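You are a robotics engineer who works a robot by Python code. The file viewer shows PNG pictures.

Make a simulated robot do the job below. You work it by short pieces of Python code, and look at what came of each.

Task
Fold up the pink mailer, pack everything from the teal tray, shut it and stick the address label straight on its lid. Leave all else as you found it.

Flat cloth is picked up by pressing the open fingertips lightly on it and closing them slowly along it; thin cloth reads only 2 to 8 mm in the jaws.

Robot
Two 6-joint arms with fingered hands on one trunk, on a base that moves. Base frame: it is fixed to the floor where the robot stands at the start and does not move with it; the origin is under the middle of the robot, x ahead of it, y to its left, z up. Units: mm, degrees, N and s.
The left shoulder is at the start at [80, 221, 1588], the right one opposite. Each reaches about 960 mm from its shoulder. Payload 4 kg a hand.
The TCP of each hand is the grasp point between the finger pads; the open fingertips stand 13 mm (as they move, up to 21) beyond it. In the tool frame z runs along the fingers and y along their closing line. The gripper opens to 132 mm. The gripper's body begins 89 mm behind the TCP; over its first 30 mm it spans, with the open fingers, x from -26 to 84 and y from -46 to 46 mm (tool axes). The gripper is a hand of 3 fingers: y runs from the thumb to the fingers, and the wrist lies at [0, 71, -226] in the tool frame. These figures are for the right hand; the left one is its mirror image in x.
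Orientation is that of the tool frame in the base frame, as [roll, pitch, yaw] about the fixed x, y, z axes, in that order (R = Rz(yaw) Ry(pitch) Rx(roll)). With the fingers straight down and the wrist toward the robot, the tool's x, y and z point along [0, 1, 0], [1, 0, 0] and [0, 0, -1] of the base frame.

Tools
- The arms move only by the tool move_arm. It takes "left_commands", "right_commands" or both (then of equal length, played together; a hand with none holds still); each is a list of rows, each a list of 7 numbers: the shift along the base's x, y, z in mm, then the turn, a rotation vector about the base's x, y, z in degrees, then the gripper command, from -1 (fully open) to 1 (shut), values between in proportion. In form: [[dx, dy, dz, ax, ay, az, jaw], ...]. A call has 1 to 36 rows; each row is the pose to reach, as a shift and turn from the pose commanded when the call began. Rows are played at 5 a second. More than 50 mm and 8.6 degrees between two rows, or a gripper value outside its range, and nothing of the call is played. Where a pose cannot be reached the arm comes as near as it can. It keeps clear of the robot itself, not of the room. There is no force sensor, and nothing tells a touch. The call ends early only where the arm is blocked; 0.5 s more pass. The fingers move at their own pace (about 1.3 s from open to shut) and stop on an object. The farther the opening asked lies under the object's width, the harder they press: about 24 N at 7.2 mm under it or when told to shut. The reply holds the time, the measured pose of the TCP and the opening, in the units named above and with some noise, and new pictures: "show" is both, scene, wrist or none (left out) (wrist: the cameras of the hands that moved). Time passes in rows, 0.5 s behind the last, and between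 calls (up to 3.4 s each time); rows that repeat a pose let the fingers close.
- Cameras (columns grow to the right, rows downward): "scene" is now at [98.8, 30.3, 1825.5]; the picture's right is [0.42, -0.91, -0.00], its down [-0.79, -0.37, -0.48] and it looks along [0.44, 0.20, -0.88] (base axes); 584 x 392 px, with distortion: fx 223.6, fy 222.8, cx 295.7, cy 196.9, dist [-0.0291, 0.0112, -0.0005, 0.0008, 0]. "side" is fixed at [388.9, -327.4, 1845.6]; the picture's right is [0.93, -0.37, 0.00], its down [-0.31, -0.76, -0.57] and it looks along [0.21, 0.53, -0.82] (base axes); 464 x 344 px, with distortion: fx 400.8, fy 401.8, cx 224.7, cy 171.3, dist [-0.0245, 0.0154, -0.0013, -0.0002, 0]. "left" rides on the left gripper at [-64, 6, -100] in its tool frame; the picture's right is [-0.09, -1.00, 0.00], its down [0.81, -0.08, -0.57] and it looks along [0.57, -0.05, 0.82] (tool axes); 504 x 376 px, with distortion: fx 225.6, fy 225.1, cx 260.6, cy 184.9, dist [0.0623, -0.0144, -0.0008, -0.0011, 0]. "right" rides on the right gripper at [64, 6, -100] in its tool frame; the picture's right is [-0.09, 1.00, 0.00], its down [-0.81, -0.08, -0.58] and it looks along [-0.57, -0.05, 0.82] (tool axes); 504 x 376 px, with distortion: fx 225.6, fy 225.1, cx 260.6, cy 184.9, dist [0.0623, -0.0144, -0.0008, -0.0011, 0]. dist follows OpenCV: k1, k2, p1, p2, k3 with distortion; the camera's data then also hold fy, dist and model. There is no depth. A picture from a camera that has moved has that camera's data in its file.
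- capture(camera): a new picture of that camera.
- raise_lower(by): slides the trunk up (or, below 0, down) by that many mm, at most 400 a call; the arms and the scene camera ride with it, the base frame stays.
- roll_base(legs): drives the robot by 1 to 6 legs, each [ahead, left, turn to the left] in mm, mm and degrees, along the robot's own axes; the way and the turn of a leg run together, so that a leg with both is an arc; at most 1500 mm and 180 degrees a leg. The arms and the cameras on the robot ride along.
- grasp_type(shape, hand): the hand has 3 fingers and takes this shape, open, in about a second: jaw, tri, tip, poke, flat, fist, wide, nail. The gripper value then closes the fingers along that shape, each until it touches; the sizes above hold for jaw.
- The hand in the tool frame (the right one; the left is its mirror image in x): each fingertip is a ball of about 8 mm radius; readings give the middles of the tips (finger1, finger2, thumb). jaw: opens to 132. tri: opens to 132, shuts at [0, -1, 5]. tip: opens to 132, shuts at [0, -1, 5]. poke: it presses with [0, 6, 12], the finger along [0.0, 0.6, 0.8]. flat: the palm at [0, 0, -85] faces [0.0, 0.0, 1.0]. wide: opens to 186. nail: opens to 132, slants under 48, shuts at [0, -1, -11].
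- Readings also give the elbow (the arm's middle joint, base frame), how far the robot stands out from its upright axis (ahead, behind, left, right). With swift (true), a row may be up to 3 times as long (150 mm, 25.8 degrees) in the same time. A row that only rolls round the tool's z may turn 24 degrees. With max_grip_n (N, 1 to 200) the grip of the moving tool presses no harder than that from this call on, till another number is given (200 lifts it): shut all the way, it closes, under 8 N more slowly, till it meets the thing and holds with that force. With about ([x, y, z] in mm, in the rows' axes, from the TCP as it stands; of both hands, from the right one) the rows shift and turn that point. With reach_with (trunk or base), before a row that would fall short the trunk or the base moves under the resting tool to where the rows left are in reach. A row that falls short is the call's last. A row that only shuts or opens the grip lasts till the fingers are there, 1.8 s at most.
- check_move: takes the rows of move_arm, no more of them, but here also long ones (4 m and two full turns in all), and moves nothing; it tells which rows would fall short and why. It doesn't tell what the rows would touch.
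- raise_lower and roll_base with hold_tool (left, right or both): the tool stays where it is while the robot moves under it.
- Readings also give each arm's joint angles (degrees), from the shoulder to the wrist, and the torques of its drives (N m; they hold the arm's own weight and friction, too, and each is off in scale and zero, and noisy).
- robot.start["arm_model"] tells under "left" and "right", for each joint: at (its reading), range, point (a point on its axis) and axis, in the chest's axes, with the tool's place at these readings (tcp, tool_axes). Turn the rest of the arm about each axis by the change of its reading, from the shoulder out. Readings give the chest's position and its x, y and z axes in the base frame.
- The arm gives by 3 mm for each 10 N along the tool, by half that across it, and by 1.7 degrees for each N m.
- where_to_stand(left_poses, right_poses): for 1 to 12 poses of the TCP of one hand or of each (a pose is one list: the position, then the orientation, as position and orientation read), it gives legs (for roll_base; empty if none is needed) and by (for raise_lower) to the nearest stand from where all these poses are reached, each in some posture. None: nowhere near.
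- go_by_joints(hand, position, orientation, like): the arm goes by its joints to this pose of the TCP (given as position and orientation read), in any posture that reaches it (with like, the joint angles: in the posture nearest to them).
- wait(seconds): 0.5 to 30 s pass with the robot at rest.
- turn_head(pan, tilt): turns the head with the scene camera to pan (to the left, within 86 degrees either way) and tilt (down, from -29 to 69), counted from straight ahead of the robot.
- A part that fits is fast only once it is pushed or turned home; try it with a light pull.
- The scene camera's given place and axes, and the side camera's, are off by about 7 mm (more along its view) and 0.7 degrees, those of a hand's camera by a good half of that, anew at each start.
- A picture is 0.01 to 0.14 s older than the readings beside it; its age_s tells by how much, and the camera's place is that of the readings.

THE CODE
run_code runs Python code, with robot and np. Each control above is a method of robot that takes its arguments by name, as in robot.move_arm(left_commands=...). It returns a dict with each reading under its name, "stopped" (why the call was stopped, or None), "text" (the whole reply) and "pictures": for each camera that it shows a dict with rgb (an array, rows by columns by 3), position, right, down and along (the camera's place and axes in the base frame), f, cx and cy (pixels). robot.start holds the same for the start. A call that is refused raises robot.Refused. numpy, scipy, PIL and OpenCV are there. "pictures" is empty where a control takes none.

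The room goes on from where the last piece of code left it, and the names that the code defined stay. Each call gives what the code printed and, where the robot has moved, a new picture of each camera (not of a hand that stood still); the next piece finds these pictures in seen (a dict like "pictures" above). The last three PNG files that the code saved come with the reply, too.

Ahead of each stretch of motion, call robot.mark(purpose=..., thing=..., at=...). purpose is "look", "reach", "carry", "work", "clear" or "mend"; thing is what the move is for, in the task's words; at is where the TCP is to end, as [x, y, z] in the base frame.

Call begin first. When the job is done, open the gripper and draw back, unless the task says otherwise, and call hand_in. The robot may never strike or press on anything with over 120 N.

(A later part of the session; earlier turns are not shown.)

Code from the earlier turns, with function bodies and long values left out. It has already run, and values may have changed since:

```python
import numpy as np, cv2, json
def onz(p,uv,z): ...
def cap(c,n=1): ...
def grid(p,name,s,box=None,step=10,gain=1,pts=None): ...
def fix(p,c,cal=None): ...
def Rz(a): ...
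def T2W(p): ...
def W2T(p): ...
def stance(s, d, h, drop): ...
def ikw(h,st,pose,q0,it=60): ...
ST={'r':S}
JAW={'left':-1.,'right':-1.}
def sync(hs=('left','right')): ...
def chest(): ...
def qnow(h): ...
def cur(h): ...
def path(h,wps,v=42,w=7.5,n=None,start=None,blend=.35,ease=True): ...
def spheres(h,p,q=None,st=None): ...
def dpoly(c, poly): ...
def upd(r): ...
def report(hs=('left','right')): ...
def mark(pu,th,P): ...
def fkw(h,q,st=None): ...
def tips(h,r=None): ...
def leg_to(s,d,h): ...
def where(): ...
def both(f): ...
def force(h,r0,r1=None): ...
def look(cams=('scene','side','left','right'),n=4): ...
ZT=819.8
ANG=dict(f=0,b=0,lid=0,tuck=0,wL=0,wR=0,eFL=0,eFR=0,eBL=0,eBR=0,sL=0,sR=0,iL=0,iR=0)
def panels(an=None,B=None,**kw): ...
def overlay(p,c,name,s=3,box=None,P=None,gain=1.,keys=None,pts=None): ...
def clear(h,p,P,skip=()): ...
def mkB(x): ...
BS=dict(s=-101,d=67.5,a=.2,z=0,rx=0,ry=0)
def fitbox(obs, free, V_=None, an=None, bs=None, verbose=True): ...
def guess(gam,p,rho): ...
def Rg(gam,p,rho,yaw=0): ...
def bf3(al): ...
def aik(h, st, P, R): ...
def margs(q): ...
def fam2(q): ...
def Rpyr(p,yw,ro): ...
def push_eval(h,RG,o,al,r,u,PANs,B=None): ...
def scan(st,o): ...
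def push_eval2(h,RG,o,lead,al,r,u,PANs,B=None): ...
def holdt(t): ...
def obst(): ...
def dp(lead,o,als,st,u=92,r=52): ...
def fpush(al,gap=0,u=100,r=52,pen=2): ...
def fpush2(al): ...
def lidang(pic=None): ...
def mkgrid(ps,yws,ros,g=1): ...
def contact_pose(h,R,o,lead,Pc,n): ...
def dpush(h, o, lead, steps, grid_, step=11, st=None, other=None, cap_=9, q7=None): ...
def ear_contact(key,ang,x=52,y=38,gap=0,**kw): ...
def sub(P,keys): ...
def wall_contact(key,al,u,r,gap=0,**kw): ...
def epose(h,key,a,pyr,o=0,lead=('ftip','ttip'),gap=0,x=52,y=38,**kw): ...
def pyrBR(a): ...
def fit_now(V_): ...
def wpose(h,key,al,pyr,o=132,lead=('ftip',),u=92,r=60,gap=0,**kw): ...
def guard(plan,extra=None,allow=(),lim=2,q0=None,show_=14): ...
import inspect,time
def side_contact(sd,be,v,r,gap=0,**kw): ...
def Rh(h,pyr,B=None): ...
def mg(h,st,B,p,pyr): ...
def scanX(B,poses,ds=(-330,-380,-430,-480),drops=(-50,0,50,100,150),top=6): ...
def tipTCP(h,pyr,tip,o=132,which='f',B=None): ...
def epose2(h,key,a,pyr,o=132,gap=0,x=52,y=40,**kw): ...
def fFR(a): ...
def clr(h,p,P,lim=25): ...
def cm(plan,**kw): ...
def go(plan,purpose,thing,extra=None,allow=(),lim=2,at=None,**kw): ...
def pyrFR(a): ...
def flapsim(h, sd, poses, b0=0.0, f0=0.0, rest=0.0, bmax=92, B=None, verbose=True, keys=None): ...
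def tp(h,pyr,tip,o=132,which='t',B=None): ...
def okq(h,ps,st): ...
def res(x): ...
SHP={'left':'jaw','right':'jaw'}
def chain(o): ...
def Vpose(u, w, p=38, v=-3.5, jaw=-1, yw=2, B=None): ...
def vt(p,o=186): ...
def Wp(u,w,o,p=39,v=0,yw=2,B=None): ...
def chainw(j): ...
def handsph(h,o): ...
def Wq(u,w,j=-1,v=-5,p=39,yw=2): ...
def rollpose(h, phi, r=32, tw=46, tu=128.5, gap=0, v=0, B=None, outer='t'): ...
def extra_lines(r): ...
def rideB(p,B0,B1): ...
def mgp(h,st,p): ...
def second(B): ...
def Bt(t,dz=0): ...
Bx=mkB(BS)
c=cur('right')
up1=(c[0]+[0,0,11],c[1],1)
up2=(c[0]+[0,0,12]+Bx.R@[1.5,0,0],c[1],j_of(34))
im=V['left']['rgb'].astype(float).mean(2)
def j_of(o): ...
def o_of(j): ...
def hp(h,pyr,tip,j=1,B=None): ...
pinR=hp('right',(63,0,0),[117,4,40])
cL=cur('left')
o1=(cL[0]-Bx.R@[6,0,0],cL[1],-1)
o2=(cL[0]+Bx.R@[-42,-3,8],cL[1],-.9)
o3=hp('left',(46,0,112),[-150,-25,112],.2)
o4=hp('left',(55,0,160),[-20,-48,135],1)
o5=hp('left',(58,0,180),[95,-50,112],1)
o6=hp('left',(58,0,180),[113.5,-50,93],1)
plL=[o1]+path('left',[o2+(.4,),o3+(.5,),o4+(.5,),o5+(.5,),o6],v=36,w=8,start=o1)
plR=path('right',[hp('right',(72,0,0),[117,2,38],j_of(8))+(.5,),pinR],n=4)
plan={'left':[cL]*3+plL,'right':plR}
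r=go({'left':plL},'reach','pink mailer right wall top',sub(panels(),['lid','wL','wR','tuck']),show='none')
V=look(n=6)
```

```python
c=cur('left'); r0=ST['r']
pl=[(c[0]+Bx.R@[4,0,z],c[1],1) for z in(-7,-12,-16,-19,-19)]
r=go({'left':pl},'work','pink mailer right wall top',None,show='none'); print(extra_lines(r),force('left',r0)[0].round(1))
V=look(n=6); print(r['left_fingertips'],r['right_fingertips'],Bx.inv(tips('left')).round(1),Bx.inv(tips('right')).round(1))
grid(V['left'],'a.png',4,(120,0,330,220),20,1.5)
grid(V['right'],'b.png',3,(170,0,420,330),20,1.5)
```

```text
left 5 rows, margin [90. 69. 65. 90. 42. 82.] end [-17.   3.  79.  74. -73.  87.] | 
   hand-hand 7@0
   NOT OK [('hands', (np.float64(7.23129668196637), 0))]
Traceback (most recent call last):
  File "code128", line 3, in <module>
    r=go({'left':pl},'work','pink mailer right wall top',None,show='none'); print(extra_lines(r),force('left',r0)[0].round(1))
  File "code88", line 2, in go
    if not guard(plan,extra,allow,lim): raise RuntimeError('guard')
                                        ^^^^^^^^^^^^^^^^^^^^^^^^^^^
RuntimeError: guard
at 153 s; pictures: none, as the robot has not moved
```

```python
pl=[(c[0]+Bx.R@[4,-3,z],c[1],1) for z in(-7,-12,-16,-19,-19)]
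r=go({'left':pl},'work','pink mailer right wall top',None,show='none'); print(extra_lines(r),force('left',r0)[0].round(1))
V=look(n=6); print(r['left_fingertips'],r['right_fingertips'],Bx.inv(tips('left')).round(1),Bx.inv(tips('right')).round(1))
grid(V['left'],'a.png',4,(120,0,330,220),20,1.5)
grid(V['right'],'b.png',3,(170,0,420,330),20,1.5)
```

```text
left 5 rows, margin [90. 68. 65. 90. 42. 82.] end [-17.   3.  79.  74. -73.  88.] | 
   hand-hand 6@0
   NOT OK [('hands', (np.float64(5.916051206876489), 0))]
Traceback (most recent call last):
  File "code129", line 2, in <module>
    r=go({'left':pl},'work','pink mailer right wall top',None,show='none'); print(extra_lines(r),force('left',r0)[0].round(1))
  File "code88", line 2, in go
    if not guard(plan,extra,allow,lim): raise RuntimeError('guard')
                                        ^^^^^^^^^^^^^^^^^^^^^^^^^^^
RuntimeError: guard
at 153 s; pictures: none, as the robot has not moved
```

```python
def hh(pL,pR):
    a=spheres('left',pL); b=spheres('right',pR); D=np.linalg.norm(a[0][:,None]-b[0][None],axis=2)-a[1][:,None]-b[1][None]; i,j=np.unravel_index(D.argmin(),D.shape); return round(D.min(),1),a[2][i],b[2][j]
pl=[(c[0]+Bx.R@[du,0,z],c[1],1) for du,z in((2.5,-8),(4,-12),(4,-16),(4,-19),(4,-19))]
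print([hh(p,cur('right')) for p in [c]+pl])
exec(inspect.getsource(guard).replace("if m[0]<8:","if m[0]<HHL:")); HHL=6
r=go({'left':pl},'work','pink mailer right wall top',None,show='none'); print(extra_lines(r),force('left',r0)[0].round(1))
V=look(n=6); print(r['left_fingertips'],r['right_fingertips'],Bx.inv(tips('left')).round(1),Bx.inv(tips('right')).round(1))
grid(V['left'],'a.png',4,(120,0,330,220),20,1.5)
grid(V['right'],'b.png',3,(170,0,420,330),20,1.5)
```

```text
[(np.float64(9.6), 'tlink', 'cam'), (np.float64(8.7), 'tlink', 'cam'), (np.float64(8.2), 'tlink', 'cam'), (np.float64(8.7), 'tlink', 'cam'), (np.float64(9.2), 'tlink', 'cam'), (np.float64(9.2), 'tlink', 'cam')]
left 5 rows, margin [90. 69. 66. 90. 42. 83.] end [-17.   3.  79.  74. -73.  87.] | 
   hand-hand 8@1
left T [-16.3  53.  906.1] err [-0.6  1.   8.1] rot 0.4 open 0.0 q [-17.   2.  81.  73. -73.  89.]
['t: 153.8'] [  1.1   5.2 -19.7]
[[-12.6, -2.5, 2.0], [11.9, -2.5, 1.9], [0.1, -4.0, 1.6]] [[12.1, 13.2, 3.5], [-11.6, 14.5, 4.2], [0.0, -7.3, -0.3]] [[117.  -36.9  86. ]
 [117.  -61.4  85.9]
 [118.1 -49.6  87.1]] [[109.3  -7.7  48.1]
 [107.9  16.   48.1]
 [129.4   4.3  42.3]]
at 154 s; pictures: scene, left, side, a.png, b.png
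```

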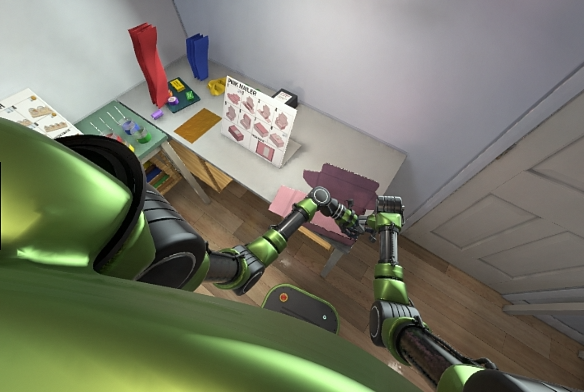

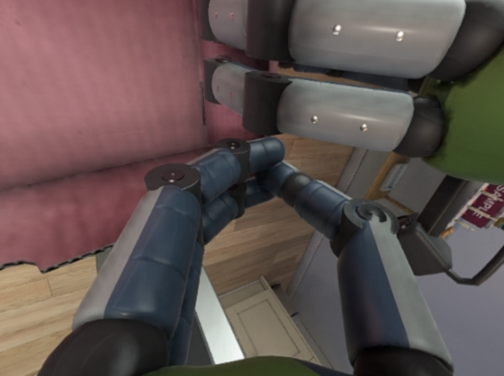

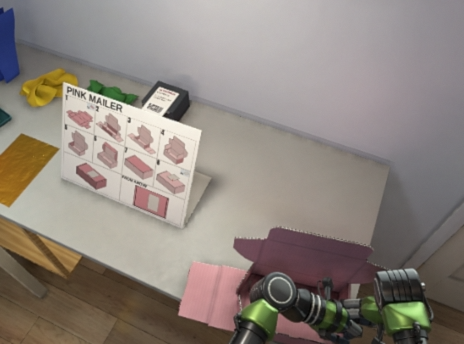

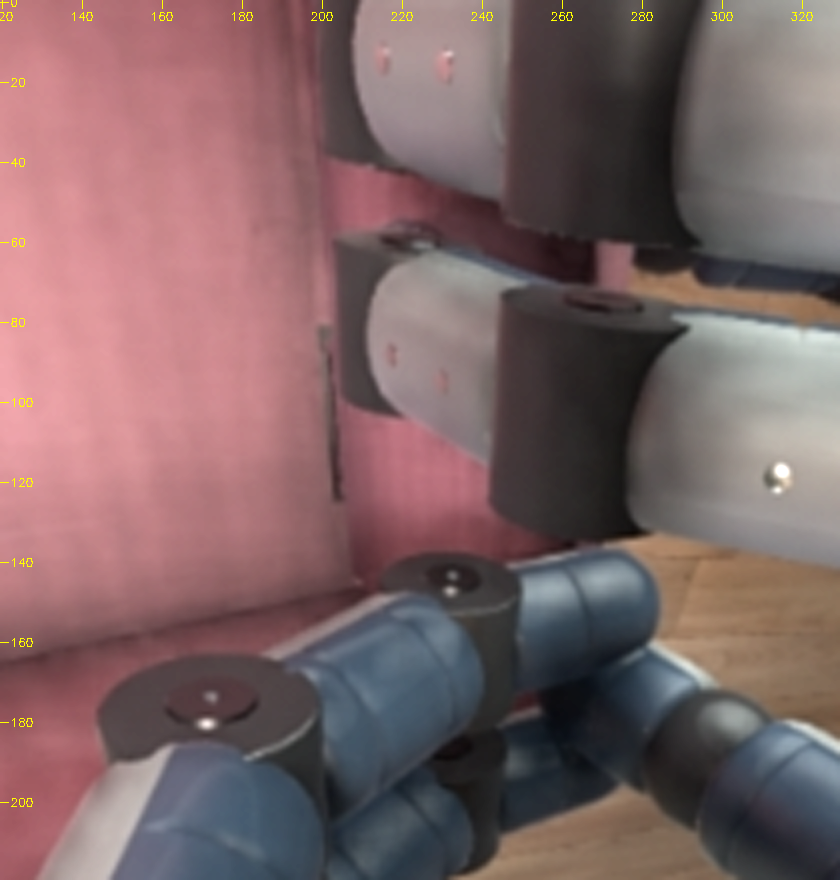

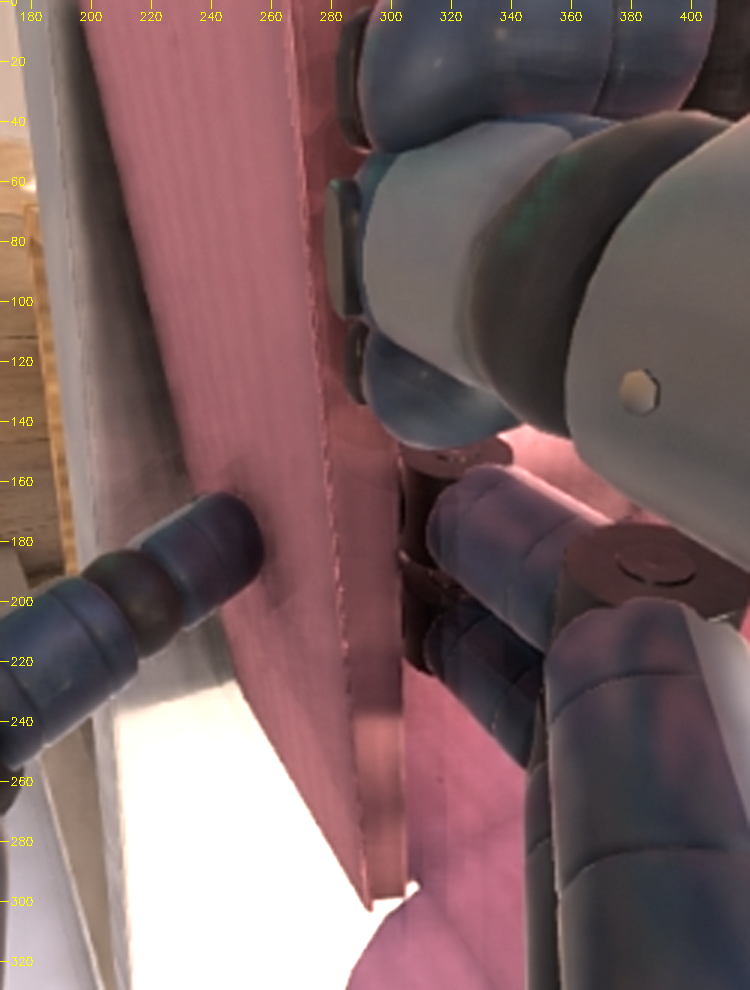

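```python
p=cap('left',16); grid(p,'a.png',16,(180,70,225,135),5,1.6)
im=p['rgb'].astype(int)
for row in(72,84,95,105,118,130): print(row,[tuple(im[row,c_][:2]) for c_ in range(196,210)].__repr__().replace('np.int64','').replace('(','').replace(')','').replace(',,',';'))
q=fix(p,'left'); print(Bx.inv(q['position']).round())
for uv in((199,81),(202.5,81),(202.5,124),(206,124),(209,146)): print(uv,Bx.inv(onz(q,uv,ZT+3)).round(1))
```

```text
72 [107, 74, 105, 72, 111, 77, 117, 82, 119, 83, 116, 80, 105, 72, 95, 67, 73, 54, 62, 49, 58, 48, 54, 47, 54, 46, 52, 46]
84 [115, 79, 113, 79, 108, 79, 94, 73, 79, 64, 80, 66, 85, 66, 86, 63, 76, 55, 63, 48, 56, 46, 53, 45, 51, 43, 49, 42]
95 [109, 74, 108, 74, 107, 75, 103, 75, 96, 74, 85, 68, 74, 55, 79, 57, 82, 60, 68, 51, 59, 47, 55, 46, 52, 45, 50, 44]
105 [109, 75, 107, 74, 103, 71, 99, 69, 92, 67, 82, 63, 70, 55, 66, 48, 79, 54, 88, 58, 92, 58, 96, 60, 101, 63, 104, 64]
118 [98, 68, 98, 67, 97, 67, 96, 66, 94, 67, 91, 66, 79, 58, 49, 33, 51, 33, 68, 45, 83, 54, 87, 55, 91, 56, 94, 59]
130 [97, 66, 96, 66, 94, 65, 92, 64, 89, 62, 86, 60, 84, 58, 80, 55, 80, 56, 80, 56, 79, 53, 76, 48, 77, 47, 76, 46]
[ 51.  15. 172.]
(199, 81) [[110.4 -20.9   3. ]]
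(202.5, 81) [[113.  -20.9   3. ]]
(202.5, 124) [[110.9 -51.9   3. ]]
(206, 124) [[113.7 -52.2   3. ]]
(209, 146) [[115.3 -71.5   3. ]]
at 154 s; pictures: a.png
```

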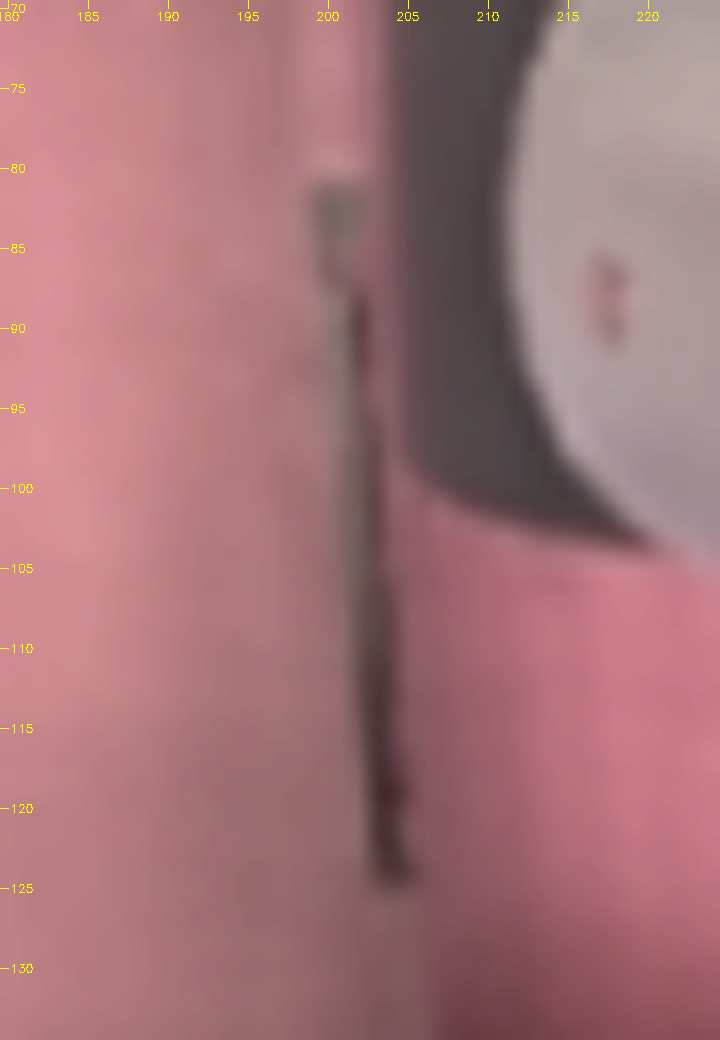

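```python
c=cur('right'); r1=ST['r']
op=(c[0]+Bx.R@[2,0,0],c[1],j_of(26))
r=go({'right':[op,op]},'work','pink mailer right inner wall',None,show='none'); print(extra_lines(r),force('left',r0)[0].round(1))
V=look(n=8); print(r['left_fingertips'],r['right_fingertips'],Bx.inv(tips('left')).round(1),Bx.inv(tips('right')).round(1))
grid(V['left'],'a.png',4,(120,0,330,220),20,1.5)
grid(V['right'],'b.png',3,(170,0,420,330),20,1.5)
grid(V['left'],'c.png',12,(180,65,225,140),5,1.6)
```

```text
right 2 rows, margin [ 94.  75.  67. 151.  23.  97.] end [-13.   9.  80. -13. -92. -75.] | 
   hand-hand 11@0
right T [-17.8 108.  863.6] err [ 1.1  0.3 -0.7] rot 0.1 open 26.0 q [-13.   8.  81. -13. -92. -76.]
['t: 155.5'] [  0.6   3.1 -14.7]
[[-12.6, -2.5, 2.0], [11.9, -2.5, 1.9], [0.1, -4.0, 1.6]] [[12.6, 20.5, 4.4], [-12.0, 21.0, 5.0], [-0.1, -22.0, 3.9]] [[116.  -35.4  85.1]
 [116.  -59.9  85.1]
 [117.1 -48.1  86.2]] [[101.7  -7.7  49.2]
 [101.   16.9  48.8]
 [139.8   5.   30.4]]
at 155 s; pictures: scene, right, side, a.png, b.png, c.png
```

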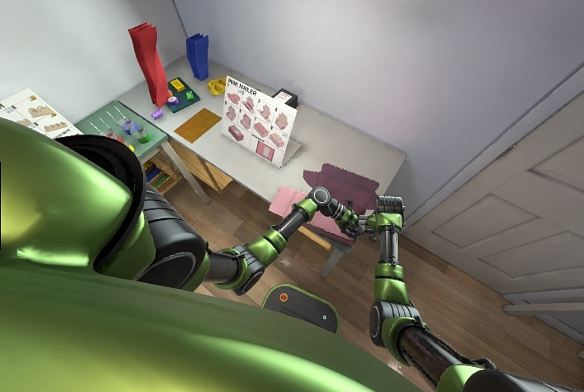

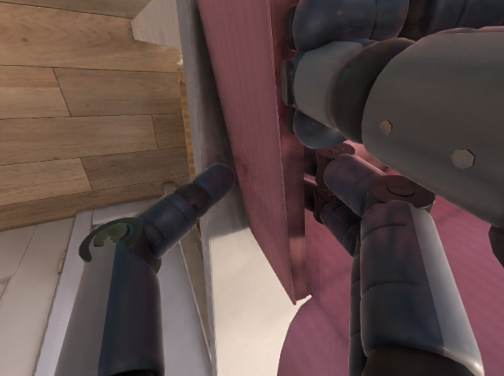

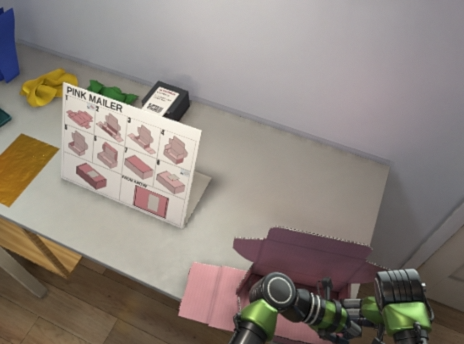

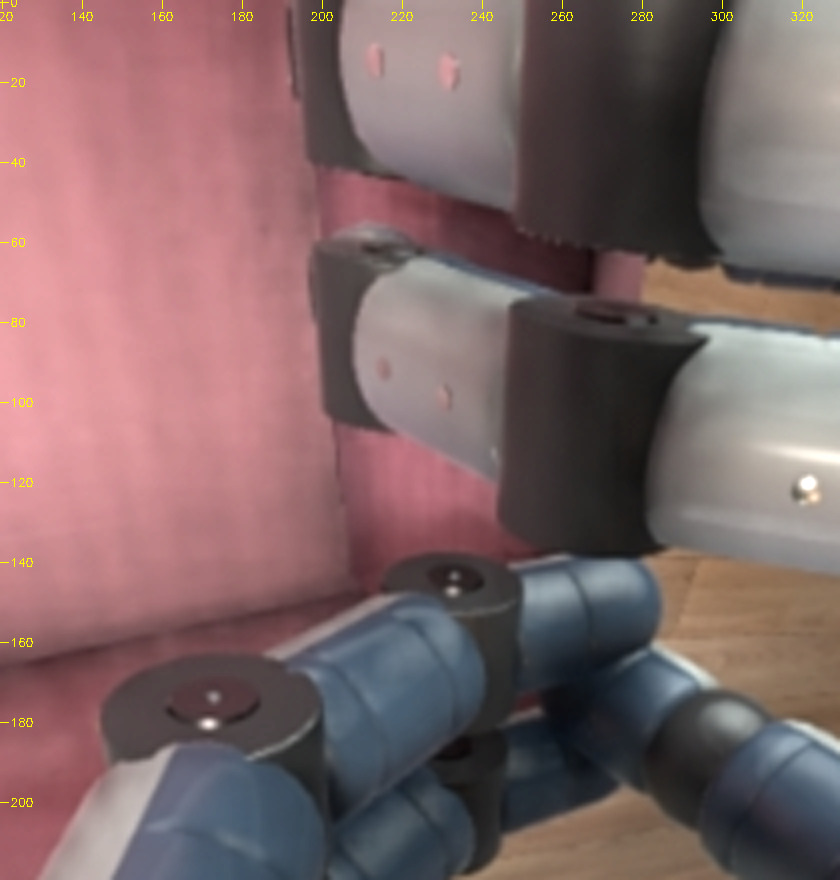

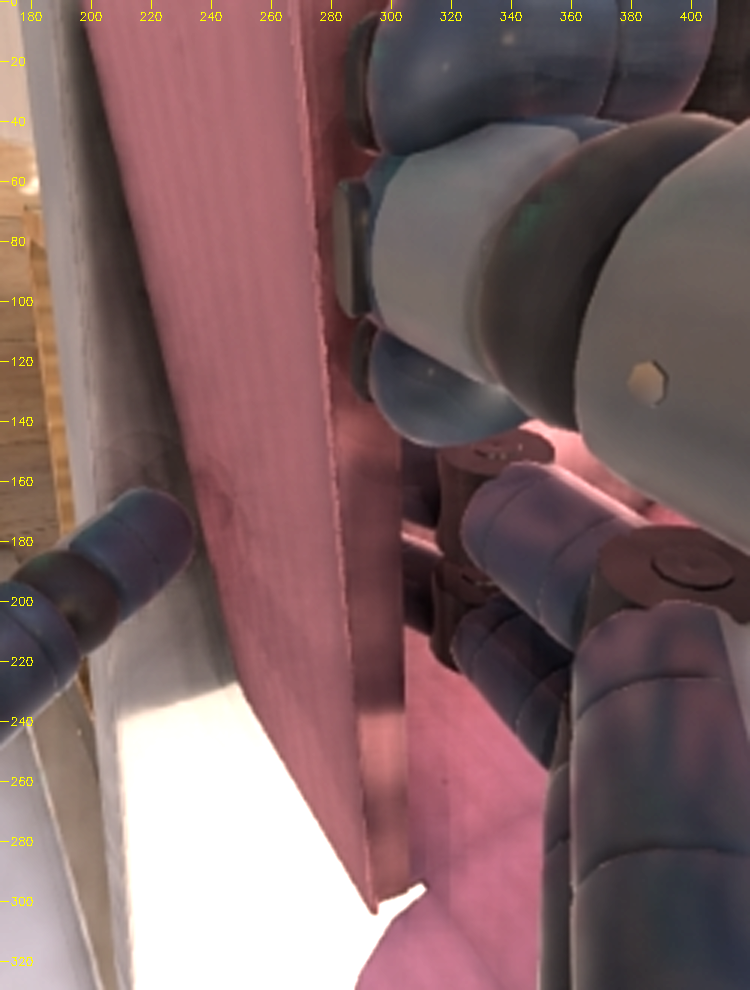

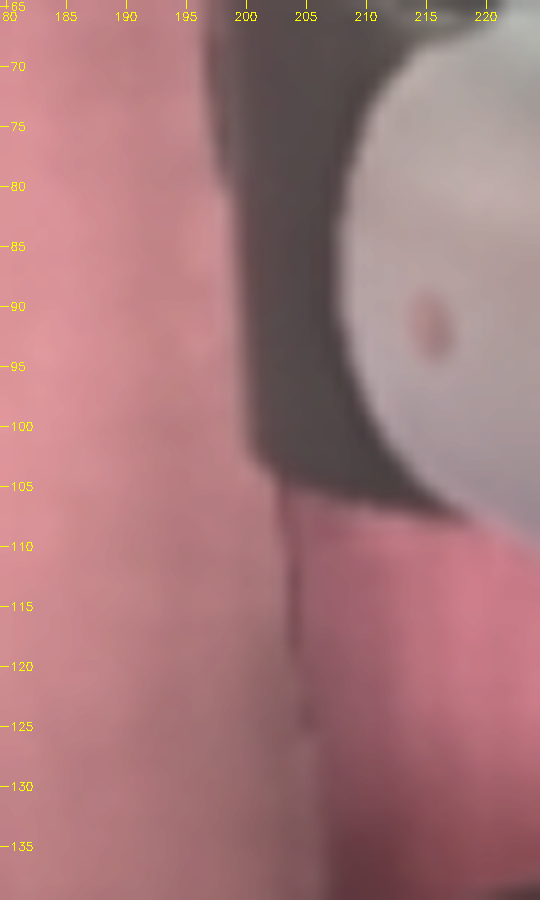

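```python
c=cur('left')
pl=[(c[0]+Bx.R@[du,0,z],c[1],1) for du,z in((-.5,-3),(-1,-6),(-1,-6))]
r=go({'left':pl},'work','pink mailer right wall top',None,show='none'); print(extra_lines(r),force('left',r0)[0].round(1),Bx.inv(tips('left')).round(1))
pl=[(c[0]+Bx.R@[du,0,z],c[1],1) for du,z in((-1,4),(-3,14),(-10,22))]
r=go({'left':pl},'clear','pink mailer right wall top',None,show='none'); print(extra_lines(r))
V=look(n=8); print(Bx.inv(tips('left')).round(1),Bx.inv(tips('right')).round(1))
grid(V['left'],'a.png',4,(120,0,330,220),20,1.5)
grid(V['right'],'b.png',3,(170,0,420,330),20,1.5)
```

```text
left 3 rows, margin [90. 69. 69. 90. 42. 85.] end [-17.   3.  78.  74. -73.  86.] | 
   hand-hand 12@0
left T [-18.   54.1 902.1] err [-0.1  2.4 10.1] rot 0.9 open 0.0 q [-17.   3.  80.  74. -73.  87.]
['t: 156.6'] [  0.3   3.8 -23.3] [[117.9 -35.9  83.2]
 [115.7 -59.9  82.9]
 [119.7 -47.4  84. ]]
left 3 rows, margin [90. 68. 63. 91. 40. 81.] end [-16.   2.  84.  72. -75.  91.] | 
   hand-hand 11@0
left T [-24.4  51.7 920.7] err [1.  0.  0.7] rot 0.3 open 0.0 q [-16.   1.  85.  72. -75.  91.]
['t: 157.9']
[[106.8 -37.1  96.4]
 [107.1 -61.   96.7]
 [109.1 -48.9 101.4]] [[102.4  -6.8  48.5]
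 [101.7  17.8  48.1]
 [140.5   5.8  29.7]]
at 158 s; pictures: scene, left, side, a.png, b.png
```

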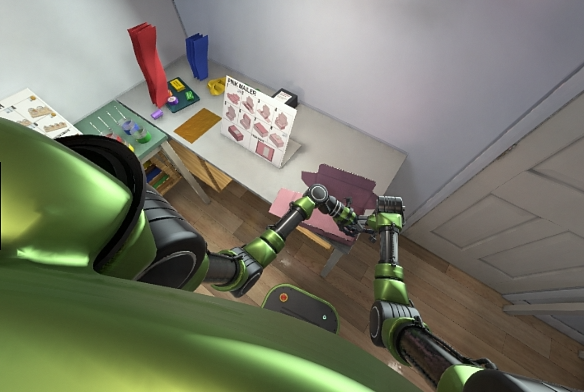

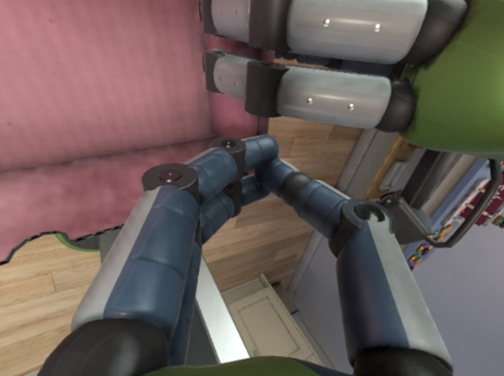

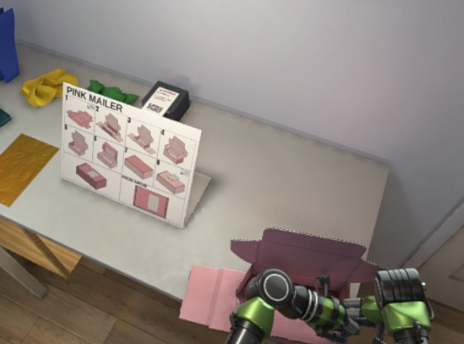

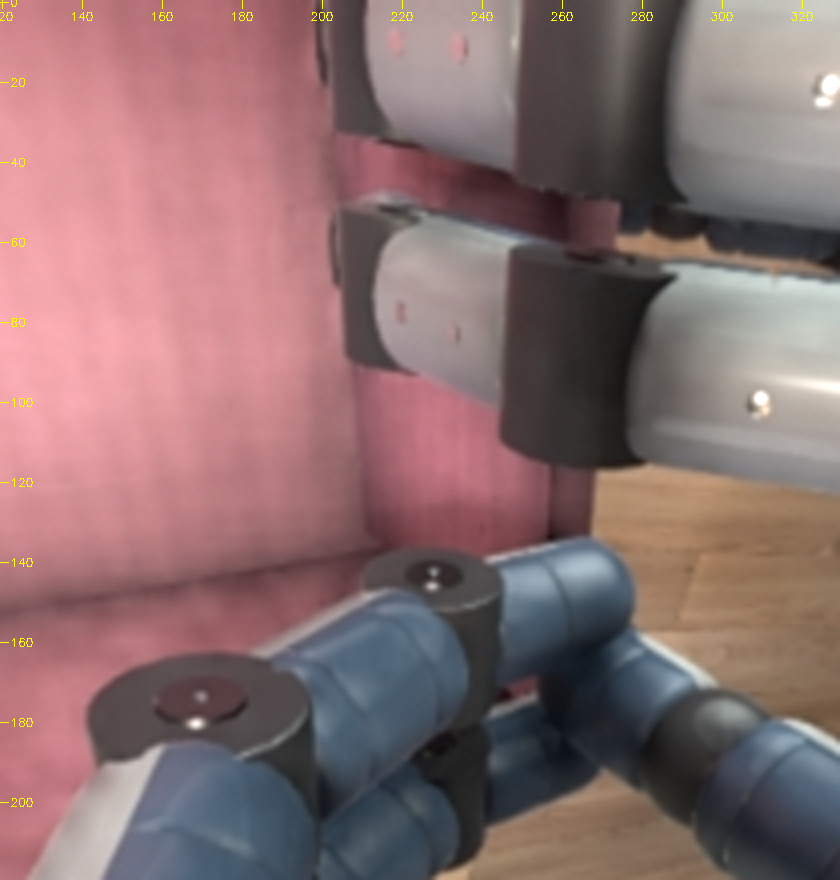

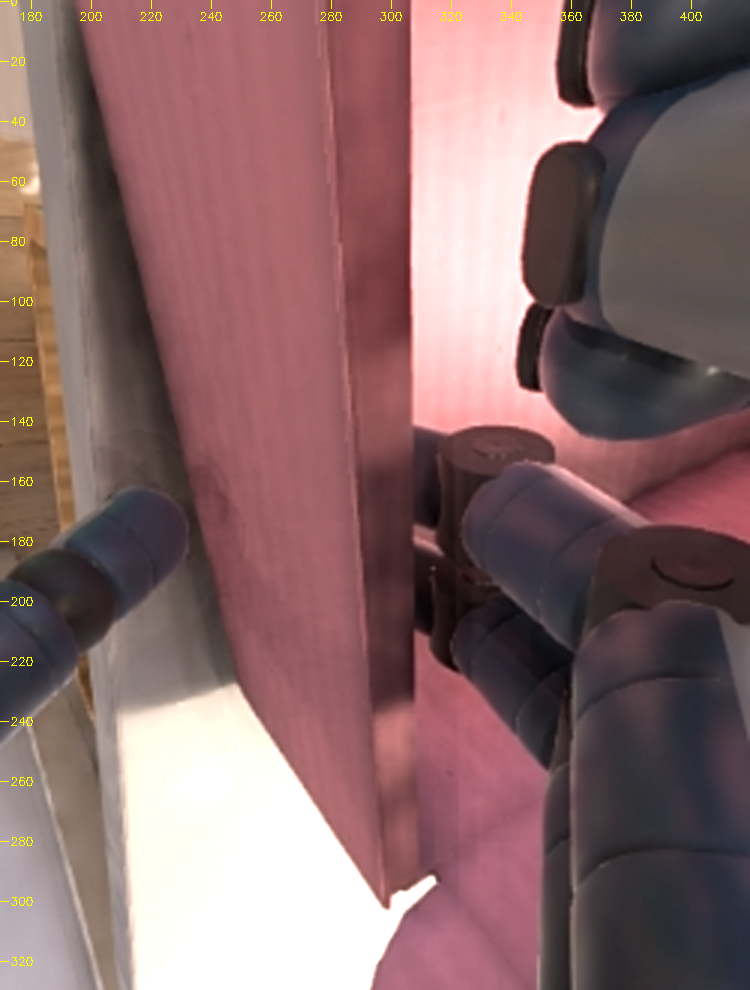

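```python
grid(V['side'],'a.png',4,(160,200,420,344),20,1.3)
ob=[('side','wL',4,(230,239)),('side','iL',2,(193,263.5)),('side','sL',3,(207.5,327)),('side','wR',4,(388,269))]
q=fix(V['left'],'left'); print([Bx.inv(onz(q,uv,ZT+3)).round(1) for uv in((211,135),(208,100),(120,143))])
def second(B,ro):
    w='f' if ro else 't'
    return [('right',hp('right',(90,0,0),[-92,0,100],-1,B)),('right',hp('right',(90,0,0),[-92,0,11],-1,B)),('right',hp('right',(68,0,0),[10,0,11],1,B)),('right',hp('right',(58,0,0),[-117,18 if ro else -50,85],1,B)),
     ('left',hp('left',(0,-60,90),[-182,-62,-20],1,B)),('left',tipTCP('left',(-2,-15,ro),[-200,-22,44],132,w,B)),('left',tipTCP('left',(-2,-10,ro),[-130,-22,46],132,w,B)),('left',rollpose('left',174,32,38,123,-3,-22,B,w))]
for ro in(180,0):
    PS=second(Bx,ro); out=[]
    for s in np.arange(-500,-99,40):
        for d in(-330,-370,-410,-450):
            for hd in(-30,-20,-10,0,11):
                for dr in(60,80,120,160):
                    st=stance(s,d,hd,dr); m=[mgp(h,st,p)[0] for h,p in PS]; out.append((min(m),int(s),d,hd,dr,m))
    out.sort(reverse=True); print(ro,*out[:5],sep='\n'); print(*[o for o in out if o[4]==80][:3],sep='\n')
```

```text
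[array([[115.1, -70.1,   3. ]]), array([[113.8, -39.6,   3. ]]), array([[ 45.3, -67. ,   3. ]])]
180
(16, -420, -450, -30, 120, [20, 33, 30, 27, 16, 21, 17, 51])
(14, -380, -450, -20, 120, [14, 26, 36, 21, 20, 19, 19, 54])
(13, -340, -450, -20, 120, [13, 25, 35, 21, 21, 14, 19, 51])
(13, -420, -450, -30, 160, [15, 27, 37, 20, 13, 21, 17, 44])
(12, -420, -450, -20, 160, [12, 23, 31, 15, 17, 18, 15, 48])
(-5, -220, -330, 0, 80, [-2, 9, 26, 15, 18, -5, 2, 47])
(-5, -220, -410, -10, 80, [7, 21, 31, 21, 23, -5, 0, 43])
(-6, -180, -330, 11, 80, [-6, 6, 24, 14, 25, -6, 0, 41])
0
(6, -220, -450, -10, 120, [6, 20, 28, 13, 36, 31, 37, 6])
(5, -260, -450, -10, 120, [6, 19, 28, 12, 31, 37, 43, 5])
(5, -300, -450, 0, 120, [5, 16, 27, 11, 31, 46, 51, 7])
(5, -340, -450, -10, 120, [9, 21, 31, 13, 25, 49, 55, 5])
(5, -420, -450, 0, 160, [7, 18, 25, 6, 24, 49, 57, 5])
(3, -180, -410, 0, 80, [3, 17, 28, 15, 23, 31, 37, 12])
(0, -140, -370, 0, 80, [0, 14, 25, 14, 30, 23, 30, 13])
(0, -180, -370, 0, 80, [0, 13, 26, 14, 27, 29, 36, 11])
at 158 s; pictures: a.png
```

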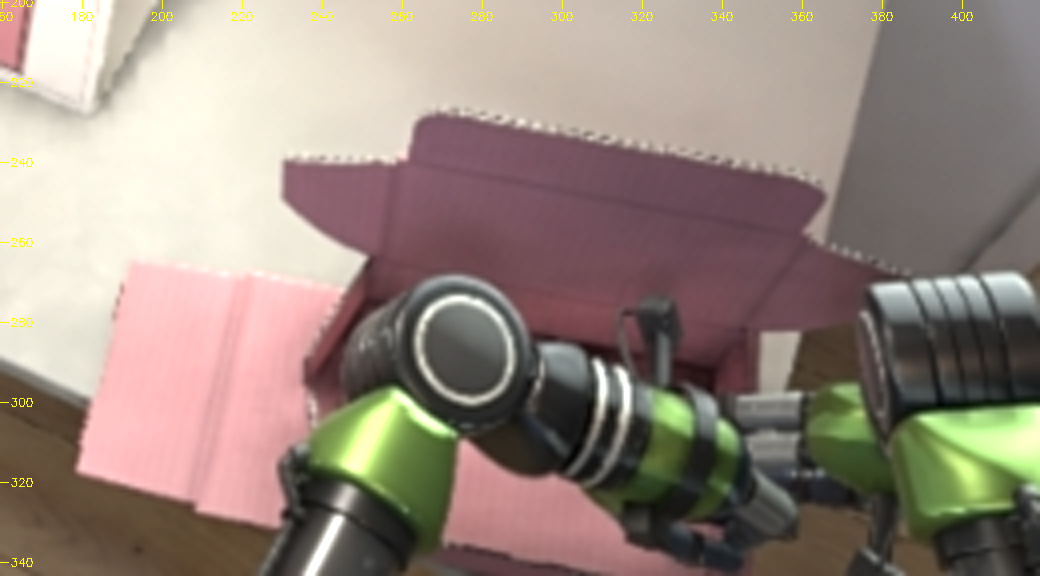

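```python
ob=[('side','wL',4,(230.3,239.3)),('side','iL',2,(192.5,264.5)),('side','iL',3,(178.7,317)),('side','sL',3,(208,327)),('side','wR',4,(388,269)),('side','b',3,(252,263.5))]
print([(k,i,Bx.inv(panels()[k][i]).round().tolist()) for k,i in(('iL',2),('iL',3),('sL',3))])
an,bs=fitbox(ob,['s','d','a','b','lid']); BS.update(bs); ANG.update(an); Bx=mkB(BS)
stN=stance(-380,-450,-20,120)
hook=hp('right',(90,0,0),[-54,0,11],j_of(83)); oth=spheres('right',hook)
steps2=[]
for b,v_ in((-6,-64),(10,-62),(25,-58),(40,-55),(55,-52),(70,-50),(85,-50)):
    Pc,n,P=side_contact('L',b,v_,60,eFL=108,eBL=108); P={k:v for k,v in P.items() if k not in('eFL','eBL')}; steps2.append((b,Pc,n,P,['sL','tL']))
gr=mkgrid(np.arange(-31,33,7),np.arange(-90,1,8),np.arange(60,301,10),-1)
o3=dpush('left',0,('ftip','ttip'),steps2,gr,st=stN,other=oth)
```

```text
[('iL', 2, [-270.0, 72.0, 2.0]), ('iL', 3, [-270.0, -71.0, 2.0]), ('sL', 3, [-194.0, -77.0, 2.0])]
{'s': '-138.4±1.8', 'd': '80.1±4.2', 'a': '12.1±0.8', 'b': '90.6±4.3', 'lid': '-0.0±6.3'} rms 0.22 max 0.6
left ('ftip', 'ttip') 0 cost 332
   (-6, (np.int64(32), np.int64(-66), np.int64(210)), 9, [-49, -17, 70, -130, -54, -63])
   (10, (np.int64(32), np.int64(-74), np.int64(220)), 9, [-52, -17, 76, -120, -52, -81])
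   (25, (np.int64(32), np.int64(-82), np.int64(230)), 10, [-53, -17, 81, -109, -51, -99])
   (40, (np.int64(32), np.int64(-90), np.int64(240)), 11, [-54, -15, 84, -97, -52, -117])
   (55, (np.int64(32), np.int64(-90), np.int64(240)), 9, [-54, -14, 86, -95, -51, -120])
   (70, (np.int64(32), np.int64(-90), np.int64(240)), 4, [-53, -13, 86, -94, -51, -122])
   (85, (np.int64(25), np.int64(-90), np.int64(240)), 1, [-55, -9, 79, -102, -55, -118])
at 158 s; pictures: none, as the robot has not moved
```

```python
def spose(h,sd,b,v_,pyr,o=0,lead=('ftip','ttip'),r=60,gap=0):
    Pc,n,P=side_contact(sd,b,v_,r,gap); R=Rh(h,pyr); return (contact_pose(h,R,o,lead,Pc,n),R,j_of(o))
def tabclr(h,p):
    c,r,nm=spheres(h,p); Tt=W2T(c); d=np.linalg.norm(np.maximum(np.stack([Tt[:,0],-Tt[:,1],Tt[:,2]-ZT],-1),0),axis=-1)-r; return round(d.min()),nm[d.argmin()]
print('overhang',[round(-W2T(Bx.p([u_,-76,0]))[1]) for u_ in(-120,-160,-180,-194,-270)])
for ro in(100,240,260):
  for p_,yw0,yw1 in((8,-60,-35),(8,-75,-55),(18,-70,-45)):
    row=[]
    for b,v_,t in((-8,-62,0),(15,-60,.1),(40,-55,.4),(65,-48,.8),(85,-45,1)):
        p=spose('left','L',b,v_,(p_,yw0+(yw1-yw0)*t,ro),r=62); P=panels(sL=max(b,0)); m=mgp('left',stN,p)
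        row.append((m[0],min(clear('left',p,sub(P,['f','base'])).values()).round(),min(clear('left',p,sub(P,['sL','iL'])).values()).round(),hh(p,hook)[0].round(),tabclr('left',p)[0]))
    print(ro,p_,yw0,[[int(x) for x in r_] for r_ in row],m[1])
```

```text
overhang [19, 28, 32, 35, 51]
100 8 -60 [[18, 47, 1, 80, 1], [20, 47, -2, 75, -1], [30, 43, -2, 62, 8], [46, 28, -1, 43, 23], [50, 11, -1, 26, 30]] [-39, -16, 76, -109, -61, 22]
100 8 -75 [[-99, 40, 5, 80, 10], [7, 40, -3, 75, 7], [11, 35, -6, 62, 9], [20, 20, -7, 43, 23], [25, 2, -6, 26, 30]] [-53, -7, 69, -91, -89, 16]
100 18 -70 [[13, 42, -2, 80, 8], [14, 43, -5, 75, 5], [22, 38, -6, 62, 12], [35, 24, -5, 43, 24], [42, 7, -2, 26, 32]] [-47, -15, 83, -89, -72, 2]
240 8 -60 [[-15, 45, -2, 80, 1], [-7, 50, -9, 75, 0], [14, 43, -9, 62, 1], [35, 29, -5, 43, 12], [40, 12, -1, 26, 19]] [-5, -14, 70, 123, -68, -16]
240 8 -75 [[18, 39, -2, 79, 9], [15, 43, -9, 75, 7], [2, 37, -9, 62, 6], [-12, 21, -9, 43, 15], [-3, 4, -7, 26, 21]] [-28, -17, 72, 167, -48, -51]
240 18 -70 [[15, 40, -5, 78, 7], [9, 45, -10, 75, 5], [-15, 38, -9, 62, 7], [21, 24, -9, 43, 18], [32, 8, -4, 26, 26]] [-16, -20, 83, 131, -44, -13]
260 8 -60 [[-14, 28, 6, 74, 10], [7, 48, -6, 75, 1], [33, 42, -6, 62, 9], [47, 28, -3, 43, 27], [50, 11, -1, 26, 36]] [-3, -16, 77, 106, -64, -20]
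260 8 -75 [[22, 18, 7, 66, 10], [15, 41, -8, 75, 9], [-3, 35, -10, 62, 11], [3, 19, -9, 43, 28], [16, 2, -8, 26, 36]] [-25, -19, 80, 148, -34, -50]
260 18 -70 [[19, 20, 4, 69, 10], [0, 43, -10, 75, 9], [11, 37, -9, 62, 12], [42, 23, -9, 43, 30], [45, 6, -4, 26, 38]] [-13, -21, 89, 105, -41, -6]
at 158 s; pictures: none, as the robot has not moved
```

```python
SHP['left']='jaw'
for ro in(235,255,270):
  for p_,yw0,yw1 in((4,-20,-15),(4,-32,-20),(12,-25,-15)):
    row=[]
    for b,v_,t in((-9,-63,0),(15,-60,.1),(40,-52,.4),(65,-45,.8),(85,-40,1)):
        p=spose('left','L',b,v_,(p_,yw0+(yw1-yw0)*t,ro),132,('ftip',),r=62); P=panels(sL=max(b,0)); m=mgp('left',stN,p)
        row.append((m[0],min(clear('left',p,sub(P,['f','base'])).values()).round(),min(clear('left',p,sub(P,['sL','iL'])).values()).round(),hh(p,hook)[0].round(),tabclr('left',p)[0]))
        if b<0: q0_=m[1]
    print(ro,p_,yw0,[[int(x) for x in r_] for r_ in row],q0_,m[1])
SHP['left']='wide'
```

```text
235 4 -20 [[25, 53, 3, 80, 11], [26, 50, -2, 75, 11], [28, 42, -1, 61, 17], [29, 29, -1, 41, 28], [31, 30, -1, 21, 55]] [-5, -11, 53, 119, -89, -21] [-4, -14, 78, 114, -84, 0]
235 4 -32 [[21, 53, 3, 80, 11], [26, 48, -2, 75, 11], [34, 40, -1, 61, 16], [38, 28, -1, 41, 27], [38, 30, -1, 22, 55]] [-21, -13, 54, 142, -75, -34] [-8, -16, 80, 119, -77, -4]
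235 12 -25 [[40, 53, 0, 80, 11], [42, 52, -4, 75, 11], [40, 44, -1, 61, 18], [38, 31, -1, 41, 28], [38, 19, -1, 22, 35]] [-11, -17, 66, 124, -73, -15] [-7, -16, 82, 110, -76, 6]
255 4 -20 [[30, 53, 5, 80, 11], [31, 53, -1, 75, 11], [30, 44, -1, 61, 10], [31, 35, -1, 41, 23], [33, 25, -1, 22, 31]] [-4, -10, 51, 107, -84, -37] [-5, -13, 73, 103, -82, -18]
255 4 -32 [[33, 53, 5, 80, 11], [39, 53, -1, 75, 11], [45, 43, -1, 61, 9], [41, 34, -1, 41, 23], [41, 24, -1, 22, 31]] [-20, -12, 53, 131, -68, -46] [-10, -15, 74, 108, -74, -20]
255 12 -25 [[45, 53, 2, 80, 11], [44, 53, -3, 75, 11], [41, 47, -1, 61, 11], [38, 37, -1, 41, 24], [38, 26, -1, 22, 32]] [-10, -16, 65, 110, -69, -26] [-6, -16, 81, 96, -77, -6]
270 4 -20 [[36, 53, 7, 80, 11], [36, 53, -1, 75, 10], [35, 46, -1, 61, 6], [35, 36, -1, 41, 22], [36, 30, -1, 22, 31]] [-3, -10, 50, 99, -78, -47] [-5, -13, 72, 93, -78, -28]
270 4 -32 [[40, 53, 7, 80, 11], [47, 53, -1, 75, 10], [48, 46, -1, 61, 6], [45, 36, -1, 41, 22], [44, 29, -1, 22, 31]] [-19, -12, 52, 123, -61, -54] [-9, -14, 74, 98, -70, -29]
270 12 -25 [[49, 53, 4, 80, 11], [47, 53, -2, 75, 11], [43, 49, -1, 61, 7], [39, 39, -1, 41, 23], [39, 30, -1, 22, 31]] [-9, -16, 64, 101, -65, -34] [-5, -16, 81, 86, -76, -16]
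at 158 s; pictures: none, as the robot has not moved
```

```python
cL,cR=cur('left'),cur('right')
plan=both(lambda n:{'left':path('left',[(cL[0]+Bx.R@[-75,-15,45],cL[1],1)],n=n),'right':path('right',[(cR[0]+Bx.R@[3,0,48],cR[1],j_of(32))+(.5,),(cR[0]+Bx.R@[18,-8,105],cR[1],j_of(70))],n=n,v=30)})
guard(plan,panels())
def sweep(leg,qs,jaws,extra,dz=0,n=10):
    c0=chest(); out={}
    for t in np.linspace(0,1,n+1):
        th=np.radians(leg[2])*t; k=np.linspace(0,th,20); disp=np.array([np.mean(leg[0]*np.cos(k)-leg[1]*np.sin(k)),np.mean(leg[0]*np.sin(k)+leg[1]*np.cos(k)),0])*t
        st=(c0[0]+c0[1]@disp+[0,0,dz*(t==1)],c0[1]@Rz(leg[2]*t))
        for h in qs:
            p=fkw(h,qs[h],st)+(jaws[h],); c,r,nm=spheres(h,p,qs[h],st); O=obst(); O.update(extra or {})
            for k_,poly in O.items():
                d=(dpoly(c,poly)-r).min()
                if d<out.get((h,k_),(40,))[0]: out[(h,k_)]=(round(d),round(t,1))
    print('end stand',W2T(st[0]).round(),{h:W2T(fkw(h,qs[h],st)[0]).round().tolist() for h in qs},out); return out
leg=leg_to(-380,-450,-20); print(leg)
qs={h:ikw(h,chest(),plan[h][-1],qnow(h))[0] for h in plan}
sweep(leg[0] if isinstance(leg[0],list) else leg,qs,{h:plan[h][-1][2] for h in plan},panels(),-40)
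```

```text
left 6 rows, margin [92. 63. 49. 92. 27. 77.] end [ -5.  -3.  98.  72. -88.  95.] | 
right 6 rows, margin [ 94.  73.  47. 151.   6.  90.] end [ -11.    7.  100.  -13. -109.  -82.] | eBR/flink 8@0, eBR/ftip 8@0, eFR/flink 9@0, eFR/ftip 9@0, iR/flink 3@0, iR/ftip 3@1, sR/flink 11@0, sR/ftip 10@1, sR/ttip 12@0, tR/flink 5@1, tR/ftip 3@1
   hand-hand 17@0
[-79.74673204002255, 379.01871957221874, -31.400000000000006]
end stand [-380. -449. 1467.] {'left': [-241.0, -42.0, 925.0], 'right': [-116.0, -22.0, 929.0]} {('left', 'f'): (17, np.float64(1.0)), ('left', 'eFL'): (19, np.float64(1.0))}
at 158 s; pictures: none, as the robot has not moved
```

```python
plan=both(lambda n:{'left':path('left',[(cL[0]+Bx.R@[-85,-25,88],cL[1],1)],n=n),'right':path('right',[(cR[0]+Bx.R@[-3,0,48],cR[1],j_of(34))+(.5,),(cR[0]+Bx.R@[18,-8,105],cR[1],j_of(70))],n=n,v=30)})
qs={h:ikw(h,chest(),plan[h][-1],qnow(h))[0] for h in plan}
SHP['left']='jaw'; print(hh(plan['left'][-1][:2]+(-1,),plan['right'][-1]),clr('left',plan['left'][-1][:2]+(-1,),panels(),40)); o_=sweep(leg,qs,{'left':-1,'right':j_of(70)},panels(),-40); SHP['left']='wide'
assert all(v[0]>15 for v in o_.values())
go(plan,'clear','pink mailer right side wall',panels(),show='none')
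r=upd(robot.grasp_type(shape='jaw',hand='left')); SHP['left']='jaw'; JAW['left']=-1
mark('reach','pink mailer left side',T2W([-240,0,ZT+100]))
r=upd(robot.roll_base(legs=[leg])); print(r['stopped'])
r=upd(robot.raise_lower(by=-40)); sync(); where(); report()
V=look()
overlay(V['side'],'side','a.png',4,(160,170,444,344))
overlay(V['scene'],'scene','b.png',2)
```

```text
(np.float64(52.2), 'ttip', 'flink') {}
end stand [-380. -449. 1467.] {'left': [-254.0, -48.0, 968.0], 'right': [-116.0, -22.0, 929.0]} {}
left 6 rows, margin [92. 61. 41. 92. 23. 70.] end [ -4.  -5. 106.  72. -92. 102.] | 
right 6 rows, margin [ 94.  73.  47. 151.   6.  90.] end [ -11.    7.  100.  -13. -109.  -82.] | eBR/flink 9@0, eBR/ftip 9@0, eFR/flink 10@0, eFR/ftip 9@0, iR/flink 4@0, iR/ftip 4@0, sR/flink 12@0, sR/ftip 11@0, sR/ttip 11@0, tR/flink 6@0, tR/ftip 6@1
   hand-hand 18@0
left T [-104.1    7.4 1007.4] err [-1.8 -0.  -0.6] rot 0.3 open 0.0 q [ -4.  -5. 107.  72. -92. 102.]
right T [  2.3 103.7 969.2] err [ 1.4 -0.4 -0.1] rot 0.1 open 69.9 q [ -11.    7.  100.  -14. -109.  -82.]
None
stand [-379.  -446.5] head -20.2 chest z 1466.5
left T [-252.9  -47.9  969.4] err [0. 0. 0.] rot 0.0 open 132.0 q [ -4.  -5. 107.  72. -92. 102.]
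right T [-112.5  -21.2  929. ] err [0. 0. 0.] rot 0.0 open 69.9 q [ -11.    7.  100.  -14. -110.  -82.]
at 165 s; pictures: scene, right, left, side, a.png, b.png
```

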